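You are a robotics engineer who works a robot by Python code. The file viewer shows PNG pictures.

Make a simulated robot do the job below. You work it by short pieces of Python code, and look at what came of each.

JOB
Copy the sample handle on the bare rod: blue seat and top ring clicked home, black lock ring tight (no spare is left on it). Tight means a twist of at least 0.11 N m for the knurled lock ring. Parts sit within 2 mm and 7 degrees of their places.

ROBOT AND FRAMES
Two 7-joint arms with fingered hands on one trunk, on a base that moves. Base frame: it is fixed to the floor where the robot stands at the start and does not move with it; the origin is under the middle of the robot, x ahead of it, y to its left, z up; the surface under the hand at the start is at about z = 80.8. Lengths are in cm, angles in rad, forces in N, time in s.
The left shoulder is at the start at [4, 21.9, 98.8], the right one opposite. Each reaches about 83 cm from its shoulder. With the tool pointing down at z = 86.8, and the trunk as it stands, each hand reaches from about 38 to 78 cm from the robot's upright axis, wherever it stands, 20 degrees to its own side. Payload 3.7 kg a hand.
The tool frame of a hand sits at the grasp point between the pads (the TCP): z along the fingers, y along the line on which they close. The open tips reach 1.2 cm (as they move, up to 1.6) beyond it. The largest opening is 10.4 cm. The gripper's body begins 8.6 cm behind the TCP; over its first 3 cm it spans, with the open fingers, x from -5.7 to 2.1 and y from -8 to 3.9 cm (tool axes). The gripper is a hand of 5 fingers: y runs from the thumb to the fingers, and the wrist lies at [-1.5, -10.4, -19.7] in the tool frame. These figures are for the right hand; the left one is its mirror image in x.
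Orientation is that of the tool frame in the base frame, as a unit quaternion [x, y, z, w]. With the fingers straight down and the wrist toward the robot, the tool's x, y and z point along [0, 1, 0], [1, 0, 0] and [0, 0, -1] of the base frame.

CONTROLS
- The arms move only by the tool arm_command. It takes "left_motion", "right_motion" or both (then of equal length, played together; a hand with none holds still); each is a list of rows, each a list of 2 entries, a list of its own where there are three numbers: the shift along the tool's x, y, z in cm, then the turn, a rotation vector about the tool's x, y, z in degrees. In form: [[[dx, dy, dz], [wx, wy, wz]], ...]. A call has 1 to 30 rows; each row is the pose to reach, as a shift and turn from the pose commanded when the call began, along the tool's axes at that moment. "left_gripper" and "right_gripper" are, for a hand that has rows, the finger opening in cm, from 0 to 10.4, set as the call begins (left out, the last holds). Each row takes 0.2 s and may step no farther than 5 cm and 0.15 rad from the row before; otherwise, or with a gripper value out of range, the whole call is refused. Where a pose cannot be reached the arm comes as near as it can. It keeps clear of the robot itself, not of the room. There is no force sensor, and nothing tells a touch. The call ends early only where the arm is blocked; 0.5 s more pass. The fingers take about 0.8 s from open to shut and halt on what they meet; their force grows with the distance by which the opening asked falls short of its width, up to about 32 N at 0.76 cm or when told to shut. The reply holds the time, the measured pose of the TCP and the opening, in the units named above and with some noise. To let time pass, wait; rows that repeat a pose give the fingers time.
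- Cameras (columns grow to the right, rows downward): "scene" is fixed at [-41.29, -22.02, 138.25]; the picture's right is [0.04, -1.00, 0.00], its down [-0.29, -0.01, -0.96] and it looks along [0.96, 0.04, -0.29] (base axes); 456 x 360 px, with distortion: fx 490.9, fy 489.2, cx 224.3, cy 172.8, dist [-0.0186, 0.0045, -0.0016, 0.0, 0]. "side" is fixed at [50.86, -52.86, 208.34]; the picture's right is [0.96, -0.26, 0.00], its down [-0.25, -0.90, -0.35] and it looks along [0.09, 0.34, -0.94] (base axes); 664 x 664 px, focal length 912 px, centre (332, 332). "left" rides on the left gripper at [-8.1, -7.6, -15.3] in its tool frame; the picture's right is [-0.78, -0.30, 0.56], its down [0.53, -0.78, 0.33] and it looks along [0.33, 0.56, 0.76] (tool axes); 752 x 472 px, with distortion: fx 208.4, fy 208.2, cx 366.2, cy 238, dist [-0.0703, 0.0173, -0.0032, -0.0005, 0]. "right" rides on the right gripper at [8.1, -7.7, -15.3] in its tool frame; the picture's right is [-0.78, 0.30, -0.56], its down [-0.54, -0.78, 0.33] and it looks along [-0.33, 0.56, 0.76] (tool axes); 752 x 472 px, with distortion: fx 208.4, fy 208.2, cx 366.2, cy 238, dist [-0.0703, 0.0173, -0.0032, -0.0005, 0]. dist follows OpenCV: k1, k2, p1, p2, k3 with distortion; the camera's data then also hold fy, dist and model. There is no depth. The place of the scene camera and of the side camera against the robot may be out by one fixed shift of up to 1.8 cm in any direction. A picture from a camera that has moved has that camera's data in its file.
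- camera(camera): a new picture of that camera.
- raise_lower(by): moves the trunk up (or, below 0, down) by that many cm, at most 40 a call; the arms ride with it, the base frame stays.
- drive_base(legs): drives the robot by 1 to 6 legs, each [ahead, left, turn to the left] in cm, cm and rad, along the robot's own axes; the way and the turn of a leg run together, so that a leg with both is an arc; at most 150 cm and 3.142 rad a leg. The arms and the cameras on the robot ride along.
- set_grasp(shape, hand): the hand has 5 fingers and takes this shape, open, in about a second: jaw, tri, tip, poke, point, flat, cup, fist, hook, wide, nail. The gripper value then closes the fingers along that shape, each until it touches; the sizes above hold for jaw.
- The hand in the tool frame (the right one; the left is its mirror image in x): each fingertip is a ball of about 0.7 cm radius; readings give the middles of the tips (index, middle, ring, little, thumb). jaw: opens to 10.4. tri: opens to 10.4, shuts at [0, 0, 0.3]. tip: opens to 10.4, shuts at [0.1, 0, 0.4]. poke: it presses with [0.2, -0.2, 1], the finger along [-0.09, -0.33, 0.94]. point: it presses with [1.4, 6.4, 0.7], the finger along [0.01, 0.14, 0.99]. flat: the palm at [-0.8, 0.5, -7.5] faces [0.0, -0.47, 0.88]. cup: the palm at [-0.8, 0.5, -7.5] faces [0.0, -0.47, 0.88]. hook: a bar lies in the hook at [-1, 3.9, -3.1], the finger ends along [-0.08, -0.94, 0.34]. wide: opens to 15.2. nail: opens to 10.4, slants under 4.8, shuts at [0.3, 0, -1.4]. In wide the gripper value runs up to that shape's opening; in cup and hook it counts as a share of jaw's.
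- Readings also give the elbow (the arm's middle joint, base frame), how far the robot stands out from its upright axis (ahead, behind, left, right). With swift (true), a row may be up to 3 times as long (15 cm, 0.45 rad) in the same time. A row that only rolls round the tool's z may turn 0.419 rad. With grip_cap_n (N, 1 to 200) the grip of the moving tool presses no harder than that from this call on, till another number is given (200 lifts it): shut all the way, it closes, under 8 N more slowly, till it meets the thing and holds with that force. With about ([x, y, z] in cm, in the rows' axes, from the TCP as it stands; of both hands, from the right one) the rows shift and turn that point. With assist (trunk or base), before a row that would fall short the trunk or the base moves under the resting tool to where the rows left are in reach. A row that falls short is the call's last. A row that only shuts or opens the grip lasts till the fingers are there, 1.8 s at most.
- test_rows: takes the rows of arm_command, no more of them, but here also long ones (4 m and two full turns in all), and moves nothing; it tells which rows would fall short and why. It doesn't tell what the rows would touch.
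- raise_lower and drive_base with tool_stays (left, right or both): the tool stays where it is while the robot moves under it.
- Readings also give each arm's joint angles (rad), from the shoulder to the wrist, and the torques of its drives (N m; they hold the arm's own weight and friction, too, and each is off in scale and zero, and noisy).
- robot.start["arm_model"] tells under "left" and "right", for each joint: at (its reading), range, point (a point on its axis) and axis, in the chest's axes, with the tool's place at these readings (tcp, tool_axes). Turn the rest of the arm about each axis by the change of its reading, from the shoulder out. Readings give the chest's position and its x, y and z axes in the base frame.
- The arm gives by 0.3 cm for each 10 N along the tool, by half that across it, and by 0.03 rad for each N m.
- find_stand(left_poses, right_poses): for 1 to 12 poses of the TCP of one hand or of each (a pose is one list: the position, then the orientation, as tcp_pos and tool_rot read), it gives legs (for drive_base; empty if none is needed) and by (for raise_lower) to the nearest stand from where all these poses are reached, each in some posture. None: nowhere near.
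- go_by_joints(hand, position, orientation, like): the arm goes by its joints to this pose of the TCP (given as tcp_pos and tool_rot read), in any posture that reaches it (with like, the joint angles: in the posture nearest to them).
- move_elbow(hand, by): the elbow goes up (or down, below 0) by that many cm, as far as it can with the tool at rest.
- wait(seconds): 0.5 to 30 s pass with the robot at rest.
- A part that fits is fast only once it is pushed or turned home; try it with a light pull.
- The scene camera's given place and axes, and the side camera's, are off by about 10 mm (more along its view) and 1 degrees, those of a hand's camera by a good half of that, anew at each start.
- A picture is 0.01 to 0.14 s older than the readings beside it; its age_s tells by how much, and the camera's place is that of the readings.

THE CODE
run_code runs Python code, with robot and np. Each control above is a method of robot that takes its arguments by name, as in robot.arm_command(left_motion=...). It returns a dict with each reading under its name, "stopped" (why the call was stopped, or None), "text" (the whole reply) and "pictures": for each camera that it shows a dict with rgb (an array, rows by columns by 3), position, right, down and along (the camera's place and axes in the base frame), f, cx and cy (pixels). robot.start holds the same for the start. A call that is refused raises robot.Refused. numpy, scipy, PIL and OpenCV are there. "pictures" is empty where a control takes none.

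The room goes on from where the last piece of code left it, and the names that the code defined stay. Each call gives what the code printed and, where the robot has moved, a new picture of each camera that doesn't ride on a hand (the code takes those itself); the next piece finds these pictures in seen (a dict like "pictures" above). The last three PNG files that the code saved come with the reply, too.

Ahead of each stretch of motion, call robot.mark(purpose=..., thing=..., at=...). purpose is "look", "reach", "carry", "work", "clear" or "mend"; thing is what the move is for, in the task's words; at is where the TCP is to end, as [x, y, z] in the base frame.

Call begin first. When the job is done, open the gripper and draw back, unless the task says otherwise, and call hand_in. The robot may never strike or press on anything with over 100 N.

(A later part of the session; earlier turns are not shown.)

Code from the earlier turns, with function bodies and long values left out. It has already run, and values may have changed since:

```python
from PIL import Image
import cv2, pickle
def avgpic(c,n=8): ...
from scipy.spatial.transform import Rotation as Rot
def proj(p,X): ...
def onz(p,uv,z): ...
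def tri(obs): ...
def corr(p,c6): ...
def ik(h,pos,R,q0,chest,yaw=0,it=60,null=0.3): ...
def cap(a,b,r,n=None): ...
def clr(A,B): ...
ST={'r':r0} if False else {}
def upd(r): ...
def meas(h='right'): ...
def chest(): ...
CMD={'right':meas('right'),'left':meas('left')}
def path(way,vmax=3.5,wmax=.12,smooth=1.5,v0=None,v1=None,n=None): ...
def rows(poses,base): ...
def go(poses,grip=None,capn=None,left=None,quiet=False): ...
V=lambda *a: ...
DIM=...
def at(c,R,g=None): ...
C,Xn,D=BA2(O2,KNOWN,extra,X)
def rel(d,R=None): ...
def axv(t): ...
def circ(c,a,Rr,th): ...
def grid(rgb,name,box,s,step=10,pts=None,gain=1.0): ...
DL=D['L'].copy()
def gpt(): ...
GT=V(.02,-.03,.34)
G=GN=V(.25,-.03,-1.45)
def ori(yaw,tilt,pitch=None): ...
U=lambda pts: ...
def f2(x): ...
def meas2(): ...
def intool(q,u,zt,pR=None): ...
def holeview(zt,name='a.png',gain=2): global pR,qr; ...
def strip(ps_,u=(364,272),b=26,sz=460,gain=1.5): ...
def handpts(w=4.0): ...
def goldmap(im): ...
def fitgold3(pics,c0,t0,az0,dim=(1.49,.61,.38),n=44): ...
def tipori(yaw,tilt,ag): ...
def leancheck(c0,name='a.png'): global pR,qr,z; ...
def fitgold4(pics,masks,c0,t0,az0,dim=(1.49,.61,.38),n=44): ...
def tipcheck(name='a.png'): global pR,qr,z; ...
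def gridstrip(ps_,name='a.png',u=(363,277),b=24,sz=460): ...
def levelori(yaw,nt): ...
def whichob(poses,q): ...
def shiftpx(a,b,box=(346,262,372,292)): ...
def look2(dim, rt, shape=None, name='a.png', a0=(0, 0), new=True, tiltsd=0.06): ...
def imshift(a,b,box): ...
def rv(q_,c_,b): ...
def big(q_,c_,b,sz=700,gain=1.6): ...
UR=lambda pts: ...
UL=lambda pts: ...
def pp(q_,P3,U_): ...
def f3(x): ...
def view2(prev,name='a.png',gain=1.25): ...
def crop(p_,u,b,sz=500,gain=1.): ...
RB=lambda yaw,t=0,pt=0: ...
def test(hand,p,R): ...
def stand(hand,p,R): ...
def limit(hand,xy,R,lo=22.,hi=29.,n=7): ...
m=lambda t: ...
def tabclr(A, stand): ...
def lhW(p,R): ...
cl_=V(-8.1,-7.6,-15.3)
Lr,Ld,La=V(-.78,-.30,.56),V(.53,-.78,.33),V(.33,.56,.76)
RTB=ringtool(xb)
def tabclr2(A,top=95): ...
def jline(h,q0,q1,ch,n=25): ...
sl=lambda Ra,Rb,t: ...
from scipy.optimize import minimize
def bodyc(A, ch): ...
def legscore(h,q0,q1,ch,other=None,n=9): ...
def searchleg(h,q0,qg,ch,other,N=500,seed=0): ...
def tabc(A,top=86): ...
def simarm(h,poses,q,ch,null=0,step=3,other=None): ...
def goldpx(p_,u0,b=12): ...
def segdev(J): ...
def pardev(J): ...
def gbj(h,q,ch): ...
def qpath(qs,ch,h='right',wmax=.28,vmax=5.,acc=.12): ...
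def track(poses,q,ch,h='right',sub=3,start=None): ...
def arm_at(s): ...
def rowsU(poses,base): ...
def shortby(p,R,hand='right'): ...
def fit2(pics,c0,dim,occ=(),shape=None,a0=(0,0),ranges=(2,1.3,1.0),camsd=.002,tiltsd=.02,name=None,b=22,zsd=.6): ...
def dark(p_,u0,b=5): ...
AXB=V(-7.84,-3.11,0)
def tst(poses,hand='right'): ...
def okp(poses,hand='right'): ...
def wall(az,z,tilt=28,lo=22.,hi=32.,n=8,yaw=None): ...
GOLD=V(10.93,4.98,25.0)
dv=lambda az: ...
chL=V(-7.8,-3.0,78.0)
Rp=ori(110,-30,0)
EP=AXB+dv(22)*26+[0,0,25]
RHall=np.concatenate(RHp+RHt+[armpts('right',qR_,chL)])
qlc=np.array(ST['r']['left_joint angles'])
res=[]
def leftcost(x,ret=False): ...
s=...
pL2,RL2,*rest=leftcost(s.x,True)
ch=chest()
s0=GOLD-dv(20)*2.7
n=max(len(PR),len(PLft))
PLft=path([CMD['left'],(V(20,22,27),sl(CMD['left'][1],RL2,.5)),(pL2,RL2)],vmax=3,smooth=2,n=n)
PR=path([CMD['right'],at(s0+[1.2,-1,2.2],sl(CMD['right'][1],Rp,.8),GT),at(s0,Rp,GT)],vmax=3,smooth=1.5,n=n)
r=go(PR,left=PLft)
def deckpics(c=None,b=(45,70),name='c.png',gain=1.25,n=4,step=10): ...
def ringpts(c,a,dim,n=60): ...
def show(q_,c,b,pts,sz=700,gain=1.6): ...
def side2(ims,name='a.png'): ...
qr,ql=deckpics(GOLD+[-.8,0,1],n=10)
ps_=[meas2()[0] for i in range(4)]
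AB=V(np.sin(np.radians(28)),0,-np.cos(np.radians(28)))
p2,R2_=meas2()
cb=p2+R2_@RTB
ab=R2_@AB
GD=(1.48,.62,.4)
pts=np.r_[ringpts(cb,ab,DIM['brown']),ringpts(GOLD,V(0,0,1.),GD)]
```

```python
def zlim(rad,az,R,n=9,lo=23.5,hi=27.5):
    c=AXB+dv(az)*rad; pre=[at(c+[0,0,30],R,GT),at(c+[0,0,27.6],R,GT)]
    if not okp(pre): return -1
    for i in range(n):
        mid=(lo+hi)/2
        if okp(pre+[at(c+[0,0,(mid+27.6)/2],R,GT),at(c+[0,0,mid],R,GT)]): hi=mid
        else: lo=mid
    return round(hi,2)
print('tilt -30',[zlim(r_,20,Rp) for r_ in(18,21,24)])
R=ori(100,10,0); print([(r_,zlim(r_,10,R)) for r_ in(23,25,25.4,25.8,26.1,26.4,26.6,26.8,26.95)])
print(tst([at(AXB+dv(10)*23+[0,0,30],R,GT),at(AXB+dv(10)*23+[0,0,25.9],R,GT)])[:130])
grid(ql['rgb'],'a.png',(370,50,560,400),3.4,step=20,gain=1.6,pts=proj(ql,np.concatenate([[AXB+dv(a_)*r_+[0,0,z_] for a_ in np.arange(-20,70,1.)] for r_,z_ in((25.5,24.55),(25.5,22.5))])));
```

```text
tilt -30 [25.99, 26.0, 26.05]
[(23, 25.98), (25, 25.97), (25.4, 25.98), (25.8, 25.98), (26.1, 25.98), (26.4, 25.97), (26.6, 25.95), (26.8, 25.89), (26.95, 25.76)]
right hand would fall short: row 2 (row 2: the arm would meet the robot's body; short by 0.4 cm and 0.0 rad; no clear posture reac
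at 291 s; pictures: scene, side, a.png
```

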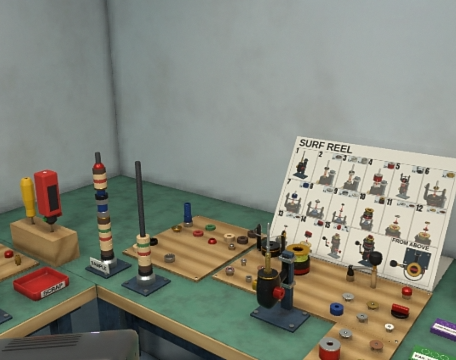

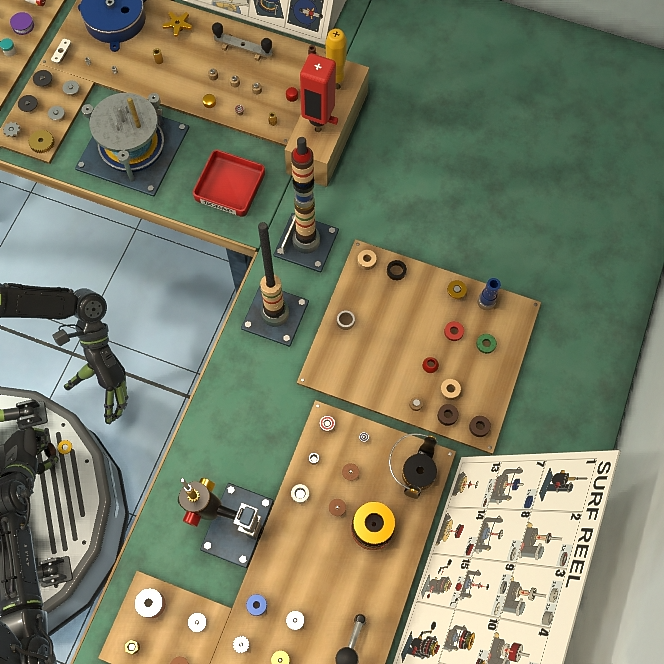

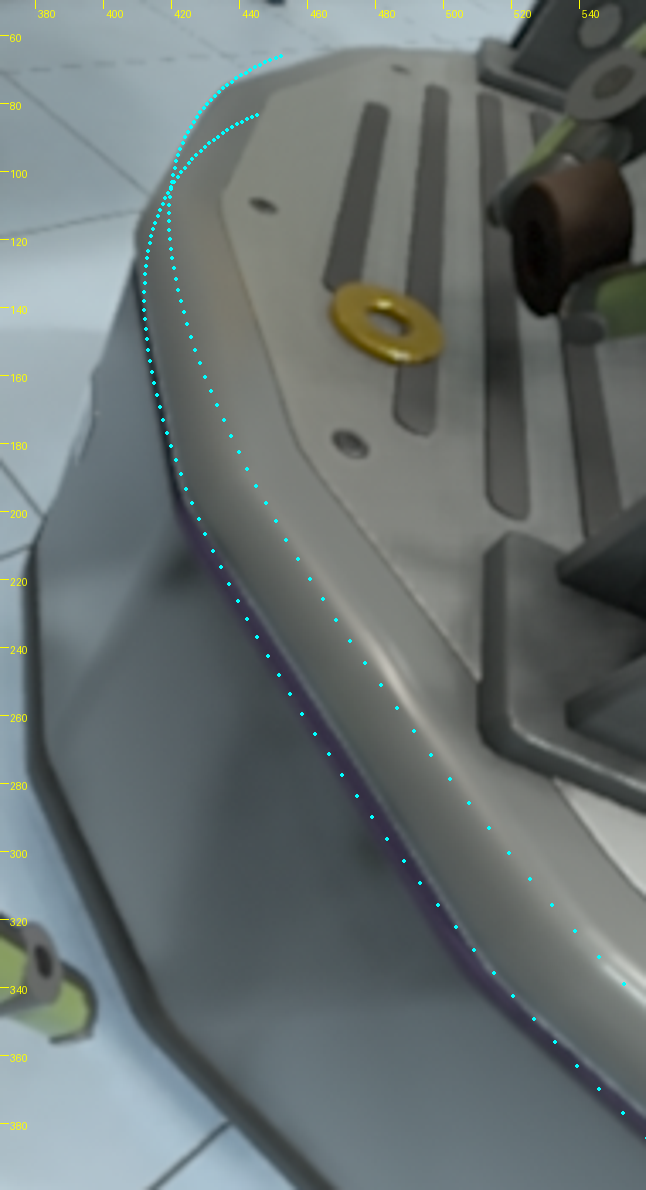

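```python
RTB=V(.2,-.03,-.23); MID=RTB-AB*.6
def polar(c): d=np.array(c[:2])-AXB[:2]; return round(float(np.linalg.norm(d)),2),round(float(np.degrees(np.arctan2(d[1],d[0]))),1)
p2,R2_=meas2(); cm=p2+R2_@MID; d=dv(20); tn=dv(110); print('brown mid',cm,'along',(GOLD-cm)@d,'lateral',(GOLD-cm)@tn,'tip z',gpt()[2])
lat=(GOLD-cm)@tn; al=(GOLD-cm)@d
zc=CMD['right'][0][2]+(CMD['right'][1]@GT)[2]; print('cmd tip z',zc)
P_=[rel(tn*lat*f+d*(al-1.9)*f+[0,0,(26.3-zc)*g]) for f,g in((.4,.4),(.8,.8),(1,1))]
r=go(P_); print('tip z',gpt()[2]); qr,ql=deckpics(GOLD+[-.8,0,.6],b=(40,50),n=6,gain=1.6)
```

```text
brown mid [ 8.165  4.227 27.475] along 2.8552585588118826 lateral -0.23832792800904992 tip z 27.424319602372165
cmd tip z 27.6
t 292.0 stop None tcp [ 9.12  4.27 26.55] err [-0.098  0.135 -0.054] rot [0.14 0.48 0.1 ] w 2.64 elbow [4.61, -37.62, 50.14] chest z 78.06
   q [0.288, 0.469, -1.618, 1.916, -0.005, -0.665, -0.37] tq [3.1, -2.13, 1.92, 7.13, -0.21, 0.55, 0.07] tips [-0.01, 1.88, 0.39] [0.07, -2.02, 0.24]
tip z 26.24432331270793
at 292 s; pictures: scene, side, c.png
```

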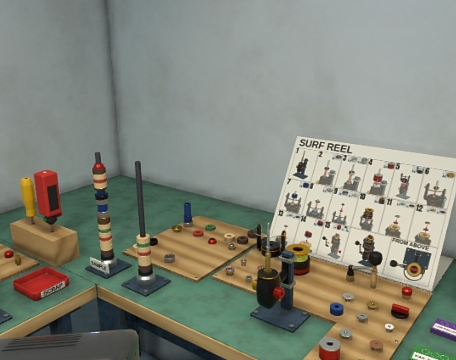

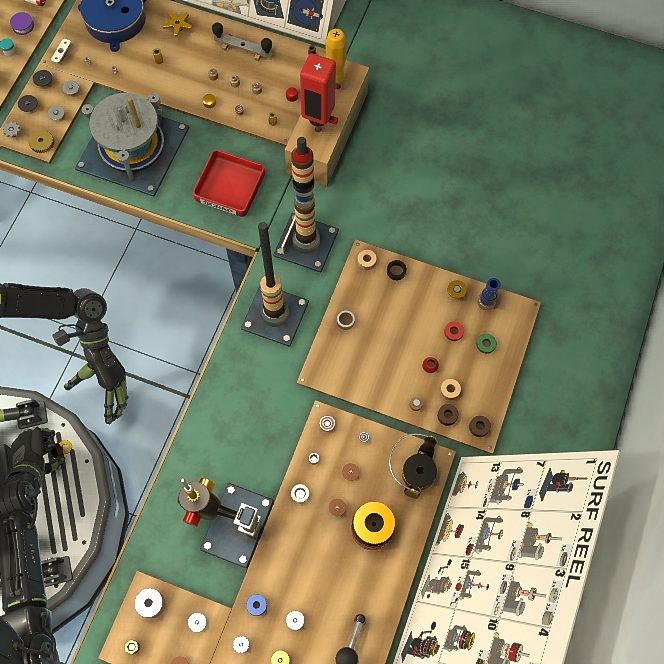

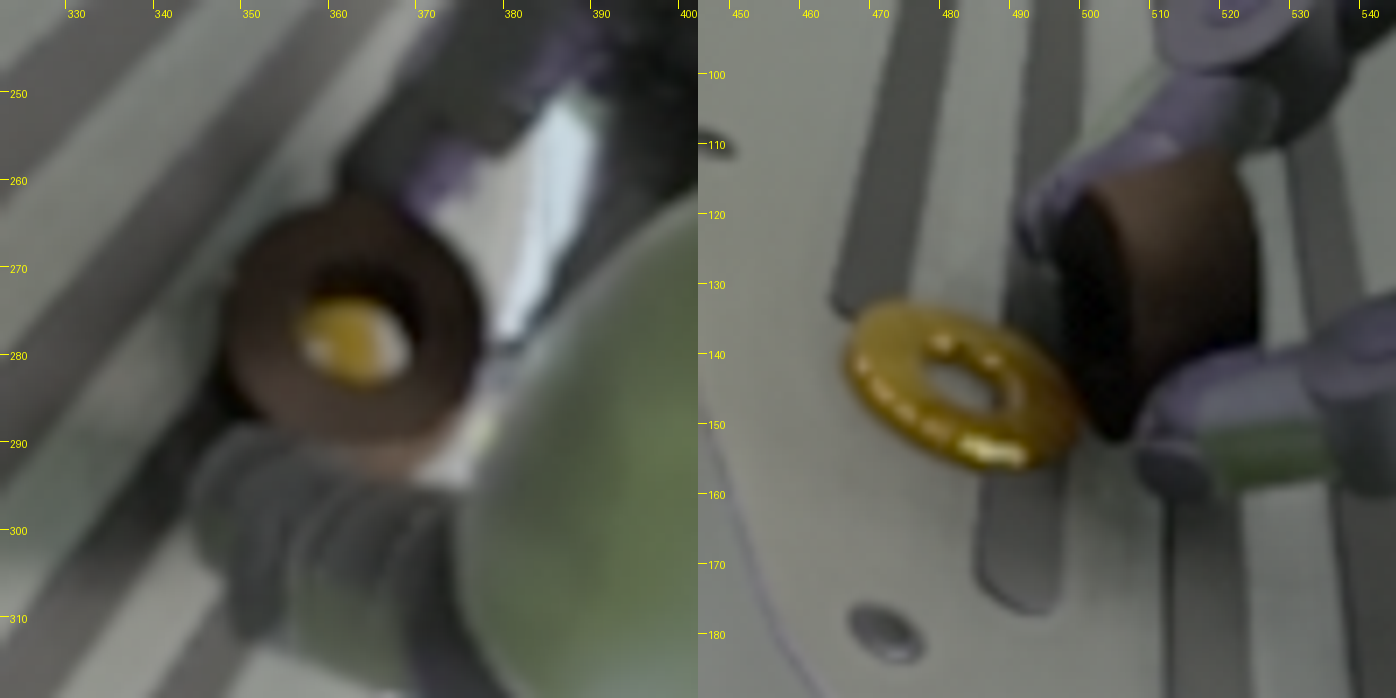

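```python
def goldfit(q_,c0,z=24.97,dim=(1.45,.62,.3),n=30,mask=None,free_tilt=False):
    u=proj(q_,c0)[0].astype(int); X0,Y0=u[0]-n,u[1]-n; im=np.asarray(q_['rgb'],float)[Y0:Y0+2*n,X0:X0+2*n]
    g=np.clip((((im[...,0]+im[...,1])/2-im[...,2])/(im.mean(2)+12)-.22)/.3,0,1)*(im[...,1]>.62*im[...,0])*(im[...,0]>.98*im[...,1])
    return g,X0,Y0
def gmeas(q_,c0,z=24.85,n=26):
    g,X0,Y0=goldfit(q_,c0,n=n); m_=(g>.45).astype(np.uint8); k,lab,st,_=cv2.connectedComponentsWithStats(m_); m_=(lab==1+st[1:,4].argmax())
    big_=cv2.resize((g*cv2.dilate(m_.astype(np.uint8),np.ones((3,3),np.uint8))).astype(np.float32),None,fx=6,fy=6,interpolation=cv2.INTER_CUBIC)>.5
    cs,_=cv2.findContours(big_.astype(np.uint8),cv2.RETR_EXTERNAL,cv2.CHAIN_APPROX_NONE); c_=cv2.convexHull(max(cs,key=cv2.contourArea))[:,0]
    uv=(c_+.5)/6-.5+[X0,Y0]; W_=onz(q_,uv,z)[:,:2]; M=cv2.moments((W_*100).astype(np.float32)); c=np.array([M['m10'],M['m01']])/M['m00']/100
    v=c-q_['position'][:2]; v/=np.linalg.norm(v); w=np.array([-v[1],v[0]])
    return np.r_[c,z],(round(float(np.ptp(W_@v)),2),round(float(np.ptp(W_@w)),2))
g0,ex=gmeas(ql,GOLD); print(g0,ex,polar(g0)); GOFF=GOLD-g0; GOFF[2]=0
r=go([rel(d*s_+[0,0,-.08]) for s_ in(.35,.75,1.2,1.6,1.8)]); print('tip z',gpt()[2])
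qr,ql=deckpics(GOLD+d*.8+[0,0,.6],b=(40,50),n=6,gain=1.6); g1,ex=gmeas(ql,GOLD+d*1.4); print(g1+GOFF,ex,polar(g1+GOFF),'moved',(g1-g0)@d,(g1-g0)@tn)
```

```text
[10.885  4.862 24.85 ] (3.63, 2.91) (20.35, 23.1)
t 293.3 stop None tcp [10.74  4.83 26.37] err [-0.17   0.079 -0.154] rot [0.11 0.62 0.08] w 2.39 elbow [5.89, -36.89, 50.18] chest z 78.06
   q [0.335, 0.445, -1.618, 1.885, 0.051, -0.654, -0.38] tq [4.85, -2.19, 2.04, 6.54, -0.02, 0.69, -0.01] tips [0.05, 1.82, 0.41] [-0.02, -1.85, 0.33]
tip z 26.063950049043992
[11.385  5.494 24.85 ] (3.42, 1.61) (21.06, 24.1) moved 0.6034810636050142 0.32684483760663063
at 293 s; pictures: scene, side, c.png
```

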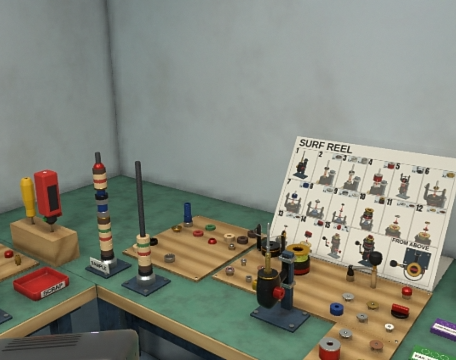

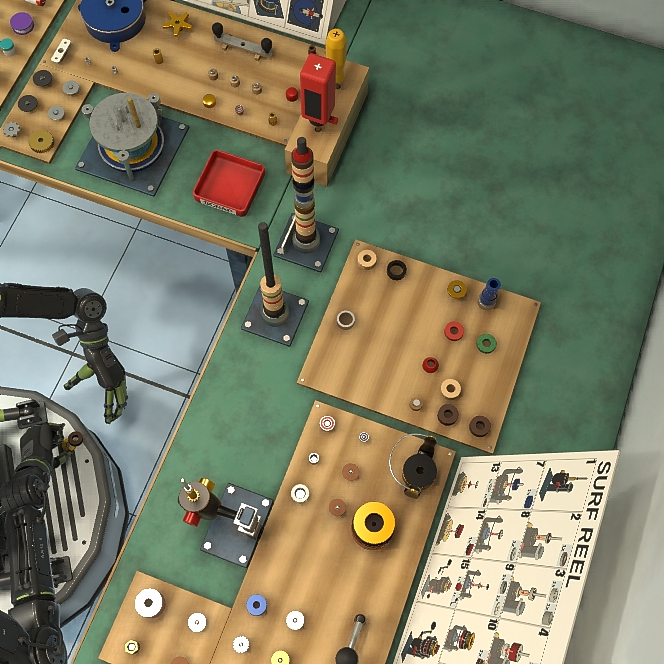

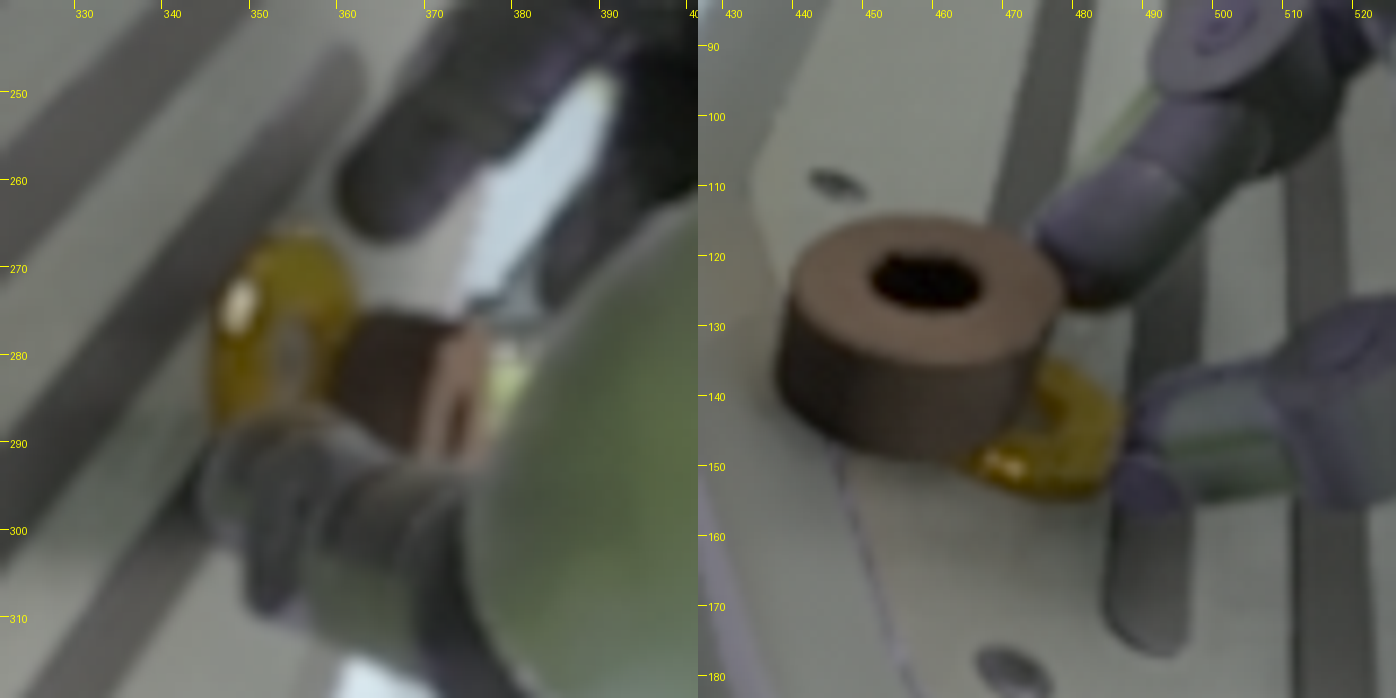

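```python
qr,ql=deckpics(GOLD+d*1.8+[0,0,.6],b=(40,50),n=12,gain=1.8)
r=ST['r']; p2,R2_=meas2(); tips=np.array(r['right_fingertips'])[[0,4]]@R2_.T+p2; print('tips',tips,'reading',gpt())
def balloutline(q_,c,rad=.7):
    v=c-q_['position']; v/=np.linalg.norm(v); return circ(c,v,rad,np.arange(24)*np.pi/12)
c0=onz(ql,(459,124),25.95)[0]; print(c0, tri([(ql,np.array([459,124.])),(qr,np.array([374.5,287.]))]))
xb=fit2([ql],c0,DIM['brown'],tiltsd=.2,zsd=.3,ranges=(3,2,1.3,1.)); print(xb,polar(xb))
gc_=V(12.0,5.35,24.95)
pts=np.r_[ringpts(xb[:3],axv(xb[3:5]),DIM['brown']),ringpts(gc_,V(0,0,1.),(1.45,.62,.3))]
side2([show(qr,gc_+[.5,0,.6],30,np.r_[pts,balloutline(qr,tips[0]),balloutline(qr,tips[1])],gain=1.8),show(ql,gc_+[0,0,.6],42,np.r_[pts,balloutline(ql,tips[0]),balloutline(ql,tips[1])],gain=1.8)])
```

```text
tips [[10.312  6.551 25.782]
 [11.593  3.111 25.866]] reading [10.89   4.855 26.064]
[13.423  5.542 25.95 ] (array([13.372,  6.175, 26.131]), [array([0.7, 1.8]), array([0.8, 1.2])])
[13.353  4.96  25.686  0.223  0.095  0.054 -0.001] (22.68, 20.8)
at 293 s; pictures: c.png, a.png
```

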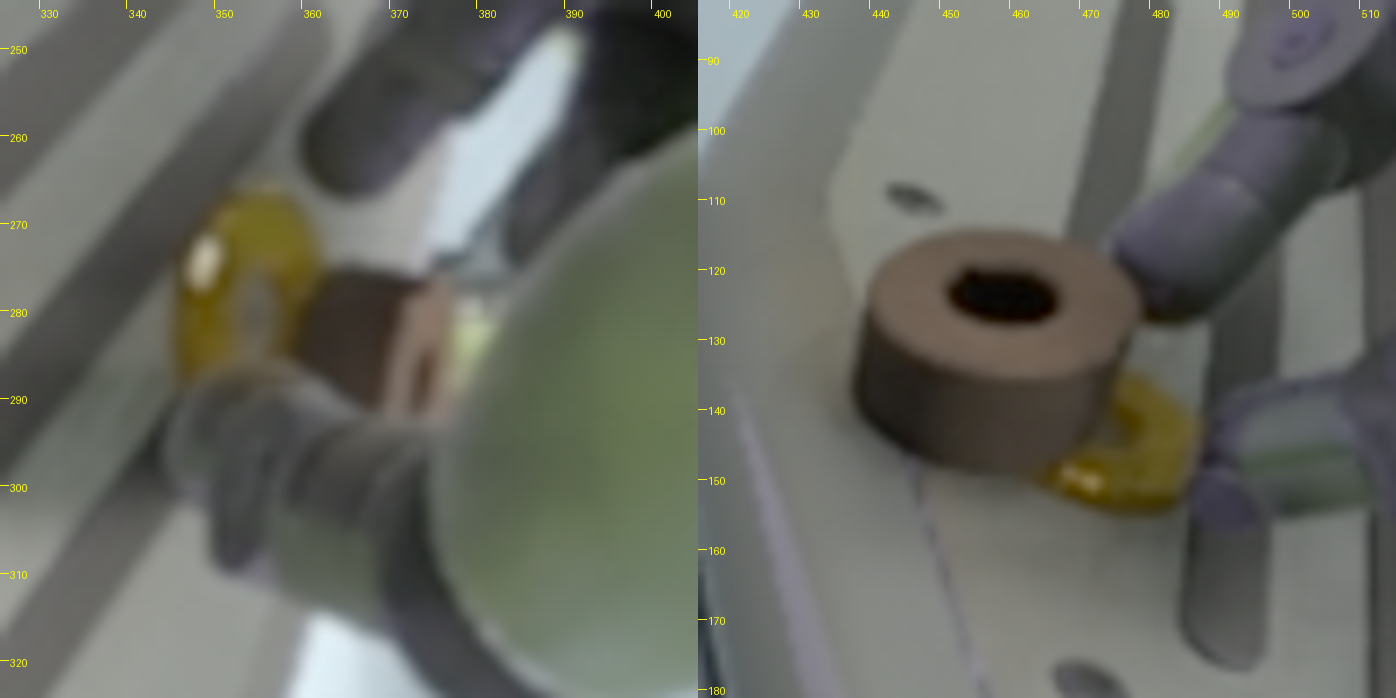

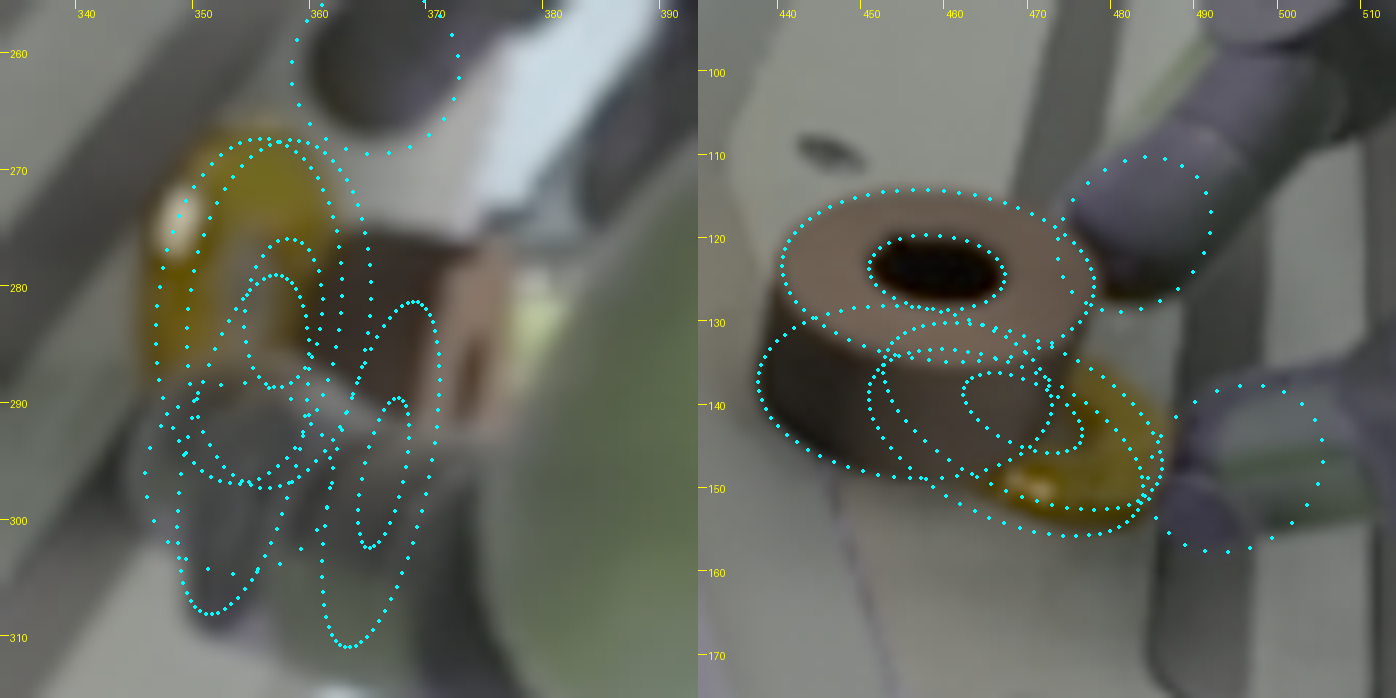

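```python
R1_=ori(105,0,0); tgt=V(11.8,4.2,32.5)
robot.mark(purpose='mend',thing='brown ring',at=[13.4,6.1,27.5])
P_=path([CMD['right'],rel(-d*.6+[0,0,2.2]),at(tgt,R1_,GT)],vmax=2.5,smooth=.8); print(len(P_),tst(P_))
r=go(P_)
r=upd(robot.set_grasp(shape='nail',hand='right')); SHAPE='nail'; G=GN; print(r['right_fingertips'],r['right_gripper_width'])
qr,ql=deckpics(V(12.6,5.7,25.3),b=(40,50),n=8,gain=1.6)
```

```text
7 every row is in reach
t 295.1 stop None tcp [11.69  4.38 32.95] err [-0.122  0.146  0.11 ] rot [0.04 0.58 0.29] w 2.39 elbow [14.34, -34.54, 53.63] chest z 78.06
   q [0.632, 0.377, -1.541, 1.943, 0.866, -0.969, -0.356] tq [7.71, -2.76, 3.79, 5.66, 0.3, 0.5, 0.04] tips [0.04, 1.9, 0.4] [-0.02, -1.85, 0.33]
[[0.06, 5.71, 0.2], [-0.78, -0.38, -4.7], [-2.5, -0.73, -5.57], [-3.78, -0.88, -6.29], [0.02, -5.77, 0.19]] 9.84
at 296 s; pictures: scene, side, c.png
```

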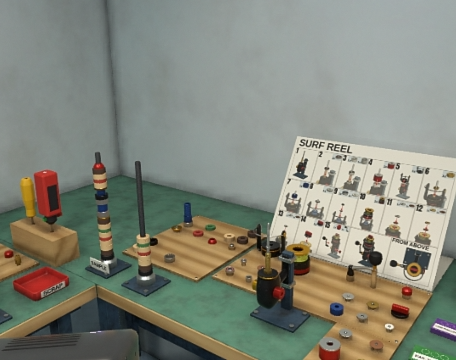

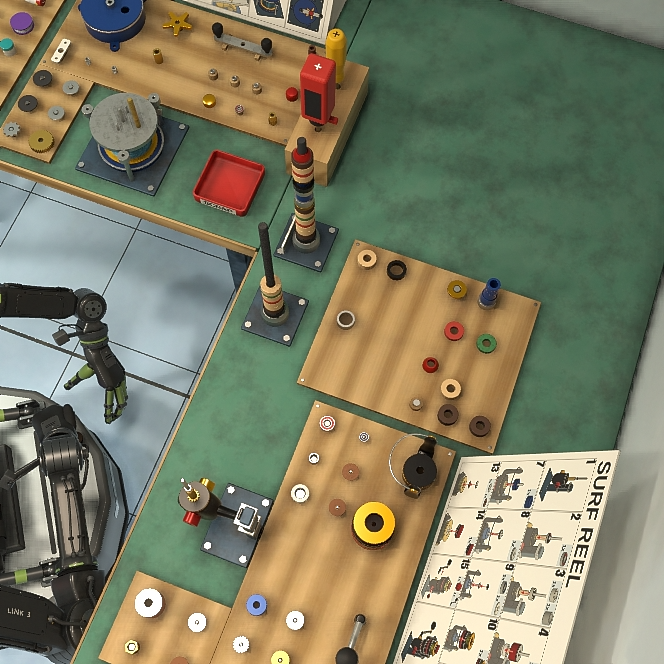

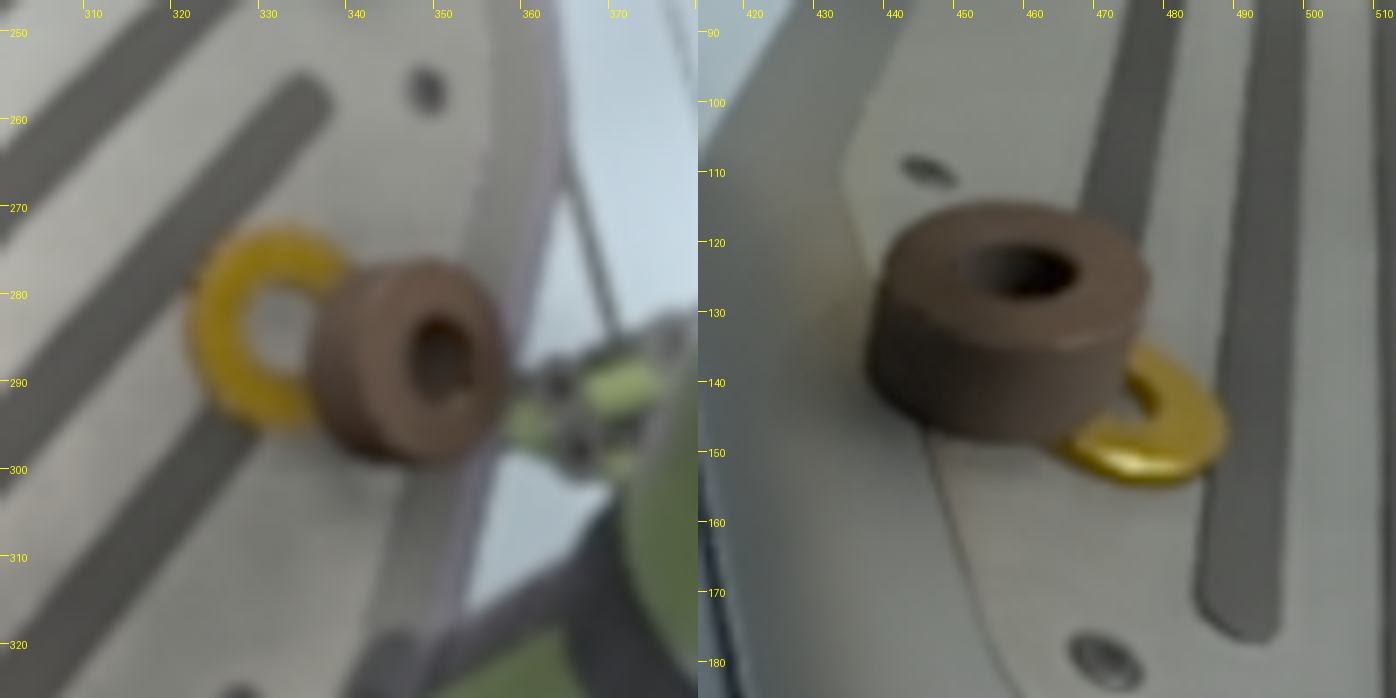

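```python
xb=fit2([qr,ql],V(13.4,5.9,26.1),DIM['brown'],a0=(.2,0),tiltsd=.2,ranges=(3,2,1.3,1.),name='a.png',b=26); print('brown',xb,polar(xb))
xg=fit2([qr,ql],V(11.75,5.2,25.0),(1.45,.62,.3),occ=[np.r_[xb[:3]-[0,0,.6],1.6]],tiltsd=.1,ranges=(3,2,1.3,1.),name='b.png',b=26); print('gold',xg,polar(xg))
print('cam-frame tool',meas2()[0],'reading',meas()[0])
r=go([rel([0,0,-s_]) for s_ in(.6,1.3,1.8,2.)],grip=3.9,capn=30); print(r['right_fingertips'])
def zlimG(xy,R,n=9,lo=24,hi=27.5):
    c=V(xy[0],xy[1],0); pre=[at(c+[0,0,30],R,GN),at(c+[0,0,27.6],R,GN)]
    for i in range(n):
        mid=(lo+hi)/2
        if okp(pre+[at(c+[0,0,(mid+27.6)/2],R,GN),at(c+[0,0,mid],R,GN)]): hi=mid
        else: lo=mid
    return round(hi,2)
print([(t_,zlimG((11.8,3),ori(105,t_,0))) for t_ in(-15,0,10,20)])
```

```text
brown [13.415  6.01  26.165  0.188  0.088 -0.02   0.029 -0.056 -0.058] (23.13, 23.2)
Traceback (most recent call last):
  File "code216", line 7, in fit2
    cv,sel=cv_(i,x,None,occ); A=proj(pics[i],np.concatenate([v[0] for v in cv.values()])); B=proj(pics[i],np.concatenate([v[1] for v in cv.values()]))
           ~~~^^^^^^^^^^^^^^
  File "code216", line 3, in cv_
    def cv_(i,x,sel,oc): return curves(pics[i]['position'],x[:3],axv(x[3:5]),dim,np.r_[x[5+2*i:7+2*i],0],None,sel,oc,shape)
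                                ~~~~~~^^^^^^^^^^^^^^^^^^^^^^^^^^^^^^^^^^^^^^^^^^^^^^^^^^^^^^^^^^^^^^^^^^^^^^^^^^^^^^^^^^^^^
  File "code30", line 24, in curves
    hid=hidden(o,Pn,occ)
  File "code29", line 11, in hidden
    for a,b,r in occ:
        ^^^^^
ValueError: too many values to unpack (expected 3)
at 296 s; pictures: a.png
```

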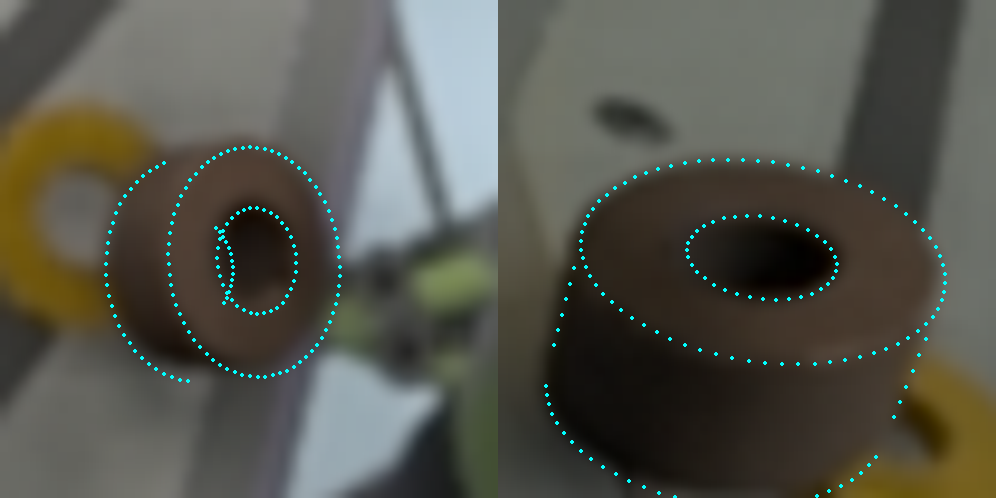

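```python
xg=fit2([qr,ql],V(11.75,5.2,25.0),(1.45,.62,.3),occ=[(xb[:3]-[0,0,.4],xb[:3]-[0,0,.9],1.5)],tiltsd=.1,ranges=(3,2,1.3,1.),name='b.png',b=26); print('gold',xg,polar(xg))
print('cam-frame tool',meas2()[0],'reading',meas()[0])
r=go([rel([0,0,-s_]) for s_ in(.6,1.3,1.8,2.)],grip=3.9,capn=30); print(r['right_fingertips'])
def zlimG(xy,R,n=9,lo=24,hi=27.5):
    c=V(xy[0],xy[1],0); pre=[at(c+[0,0,30],R,GN),at(c+[0,0,27.6],R,GN)]
    for i in range(n):
        mid=(lo+hi)/2
        if okp(pre+[at(c+[0,0,(mid+27.6)/2],R,GN),at(c+[0,0,mid],R,GN)]): hi=mid
        else: lo=mid
    return round(hi,2)
print([(t_,zlimG((11.8,3),ori(105,t_,0))) for t_ in(-15,0,10,20)])
```

```text
gold [11.745  5.291 24.998 -0.005  0.009  0.088 -0.005 -0.067 -0.044] (21.31, 23.2)
cam-frame tool [11.517  4.383 32.668] reading [11.67  4.38 32.93]
t 297.3 stop None tcp [11.72  4.24 30.59] err [-0.092  0.006 -0.25 ] rot [0.04 0.58 0.29] w 3.84 elbow [14.09, -34.5, 53.38] chest z 77.81
   q [0.623, 0.374, -1.571, 1.888, 0.86, -0.915, -0.382] tq [8.03, -2.2, 3.88, 6.17, 0.29, 0.49, 0.01] tips [0.19, 2.3, -1.56] [0.15, -2.34, -1.46]
[[0.19, 2.3, -1.56], [-0.78, -0.33, -4.72], [-2.5, -0.73, -5.57], [-3.59, -0.77, -6.35], [0.15, -2.34, -1.46]]
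[(-15, 25.77), (0, 25.78), (10, 25.9), (20, 25.97)]
at 297 s; pictures: scene, side, b.png
```

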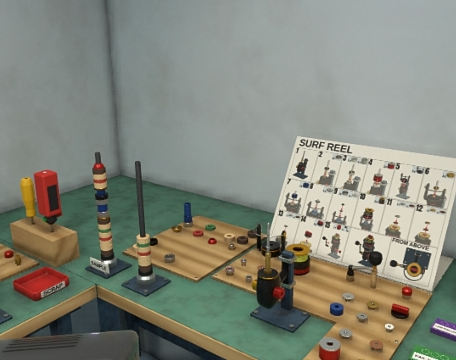

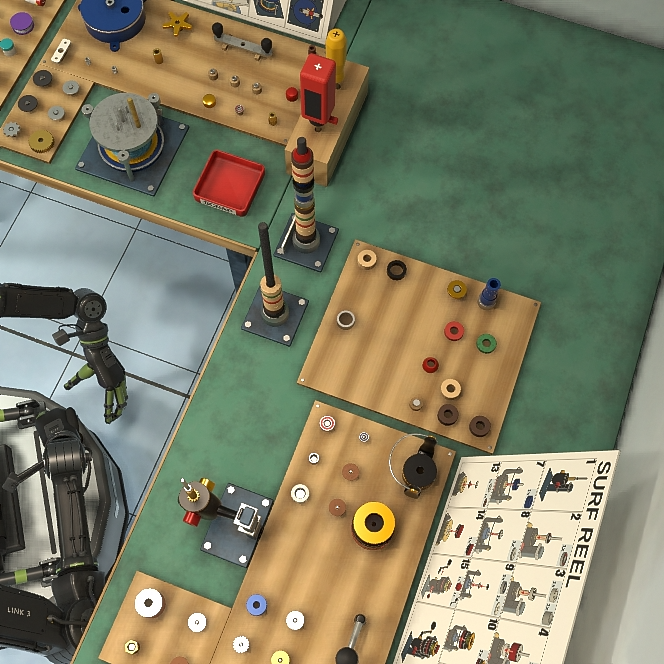

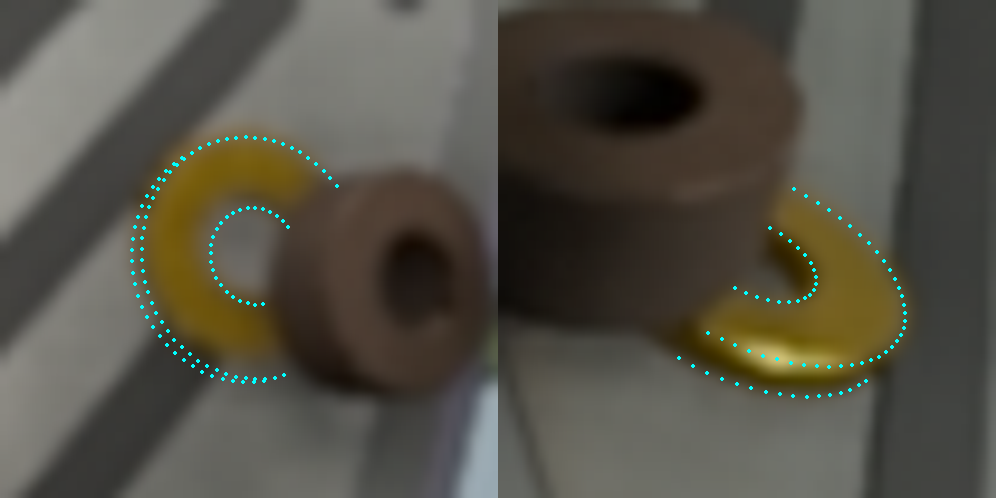

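```python
AIMN=V(.19,-.03,-1.47)
Rg=ori(113,0,0); bm=xb[:3]-axv(xb[3:5])*.55; off=V(.15,0,0)
tgt=V(bm[0],bm[1],27.5)+off
P_=path([CMD['right'],at(tgt+[0,0,1.2],Rg,AIMN),at(tgt,Rg,AIMN)],vmax=2,smooth=.6); print(len(P_),tst(P_))
r=go(P_); qr,ql=deckpics(bm+[0,0,.8],b=(40,50),n=8,gain=1.6)
p2,R2_=meas2(); tips=np.array(r['right_fingertips'])[[0,4]]@R2_.T+p2; print('tips',tips,'mid',tips.mean(0),'reading',gpt())
occ=[(t_,t_+[0,0,3],.8) for t_ in tips]
x1=fit2([qr,ql],xb[:3],DIM['brown'],occ,a0=xb[3:5],tiltsd=.03,ranges=(3,2,1.3,1.),name='a.png',b=26); print(x1, 'mid',x1[:3]-axv(x1[3:5])*.55)
pts=ringpts(x1[:3],axv(x1[3:5]),DIM['brown'])
side2([show(q_,bm+[0,0,1],b_,np.r_[pts,balloutline(q_,tips[0]),balloutline(q_,tips[1])],gain=1.8) for q_,b_ in((qr,34),(ql,48))],'b.png')
```

```text
4 every row is in reach
t 298.5 stop None tcp [13.58  6.08 25.85] err [-0.047  0.015 -0.18 ] rot [0.13 0.49 0.07] w 4.07 elbow [15.23, -30.85, 52.96] chest z 77.81
   q [0.654, 0.258, -1.623, 1.606, 1.073, -0.817, -0.696] tq [8.32, -3.07, 4.01, 5.73, 0.33, 0.5, 0.07] tips [0.07, 2.67, -1.4] [0.13, -2.79, -1.48]
tips [[12.294  8.529 27.141]
 [14.379  3.482 27.192]] mid [13.337  6.006 27.166] reading [13.374  5.951 27.302]
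[13.419  5.922 26.133  0.243  0.076 -0.035  0.011  0.026 -0.007] mid [13.289  5.882 25.6  ]
at 299 s; pictures: scene, side, c.png, a.png, b.png
```

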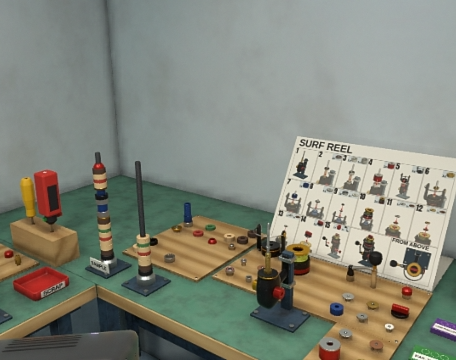

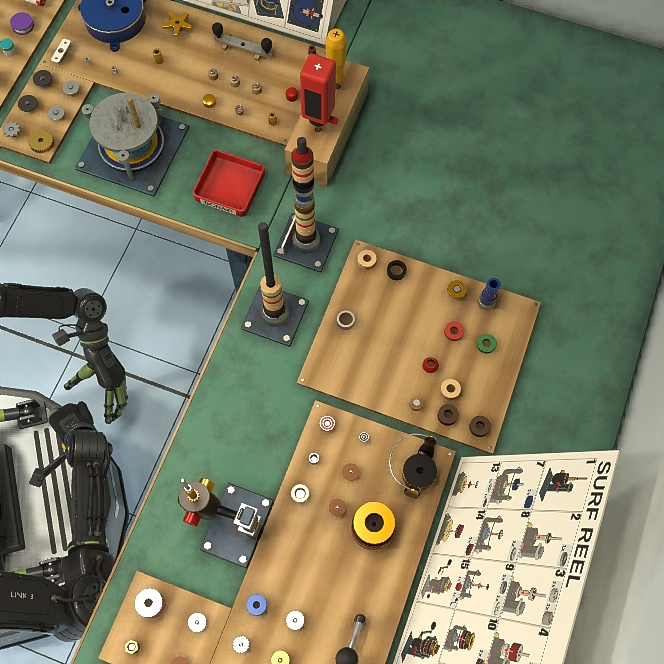

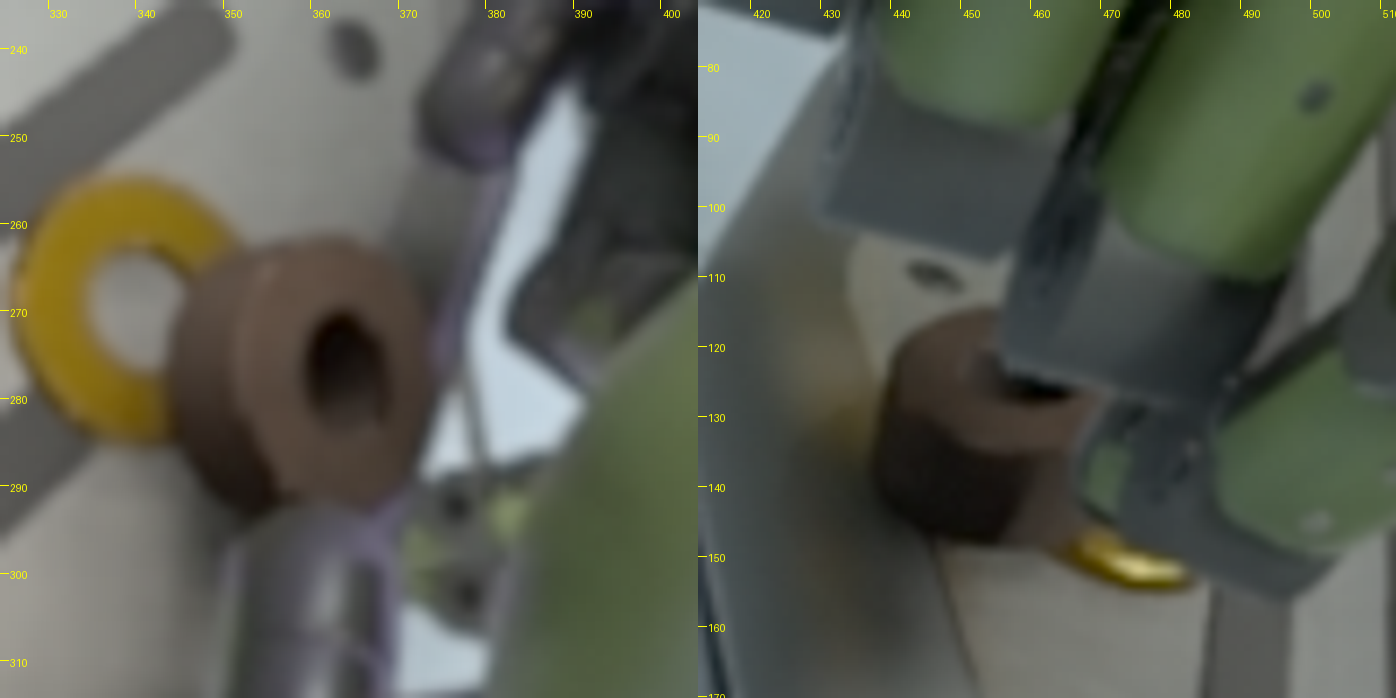

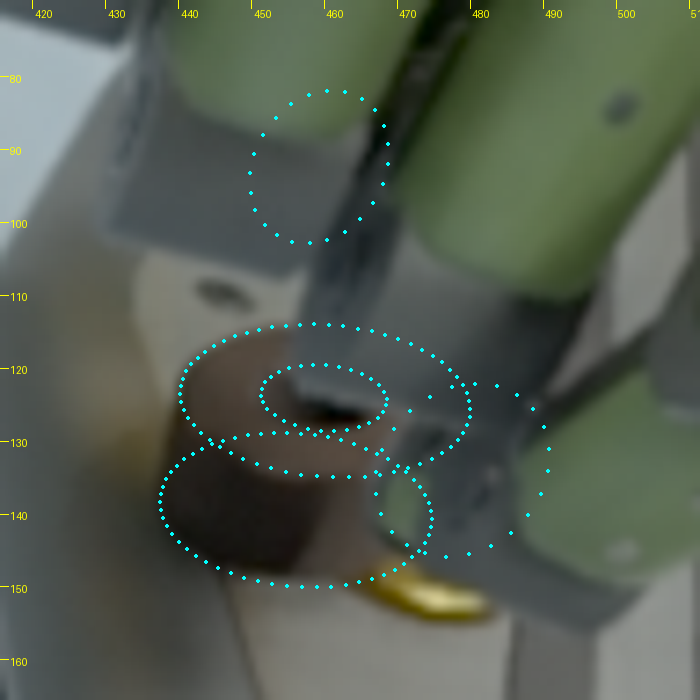

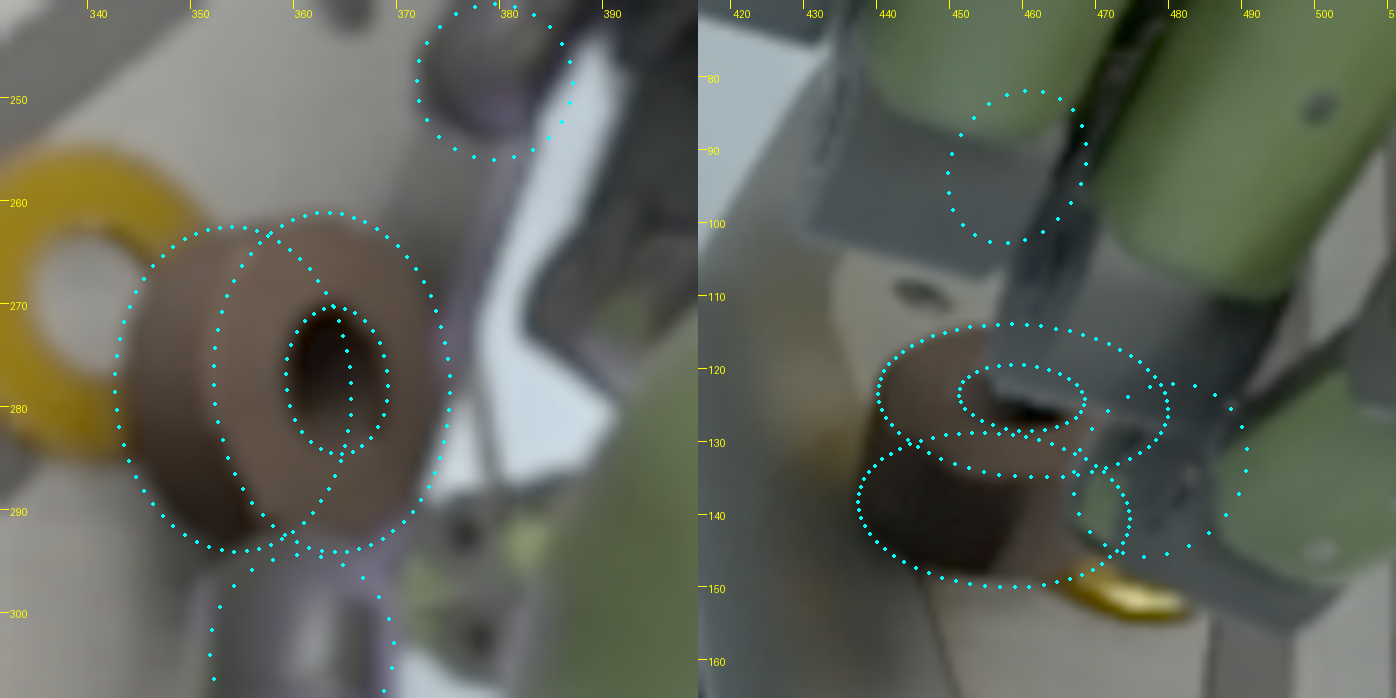

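```python
zc=(CMD['right'][0]+CMD['right'][1]@AIMN)[2]; print(zc)
P_=[rel([-.03,-.1,z_-zc]) for z_ in(26.9,26.4,26.1,25.9,25.7,25.5,25.35)]
r=go(P_); print(r['text'][:400]); p2,R2_=meas2(); tips=np.array(r['right_fingertips'])[[0,4]]@R2_.T+p2; print('tips cam',tips.mean(0),'reading',meas()[0]+meas()[1]@np.array(r['right_fingertips'])[[0,4]].mean(0))
qr,ql=deckpics(bm,b=(40,50),n=8,gain=1.6)
```

```text
27.5
t 299.6 stop None tcp [13.5   6.12 24.57] err [-0.097  0.155  0.69 ] rot [ 0.13  0.49 -0.04] w 4.07 elbow [14.89, -31.03, 52.59] chest z 77.81
   q [0.639, 0.251, -1.63, 1.562, 1.082, -0.791, -0.731] tq [8.51, -3.7, 3.6, 5.5, 0.32, 0.4, 0.02] tips [0.07, 2.67, -1.4] [0.13, -2.79, -1.48]
clock: 299.6
left_tcp_pos: [15.56, 16.19, 16.06]
left_tool_rot: [0.868, 0.333, -0.363, 0.063]
left_gripper_width: 10.36
left_shape: jaw
left_fingertips: [[-0.61, 5.83, 0.3], [1.09, 5.88, 0.37], [2.79, 6.04, 0.06], [4.26, 5.71, -1.98], [0.0, -5.92, 0.23]]
left_joint angles: [0.002, 0.443, -0.325, 1.049, 1.428, -1.239, -0.979]
left_joint torques: [5.22, 4.57, 3.2, 4.78, 0.76, -0.38, -0.08]
left_elbo
tips cam [13.317  6.027 25.856] reading [13.444  6.022 26.01 ]
at 300 s; pictures: scene, side, c.png
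```

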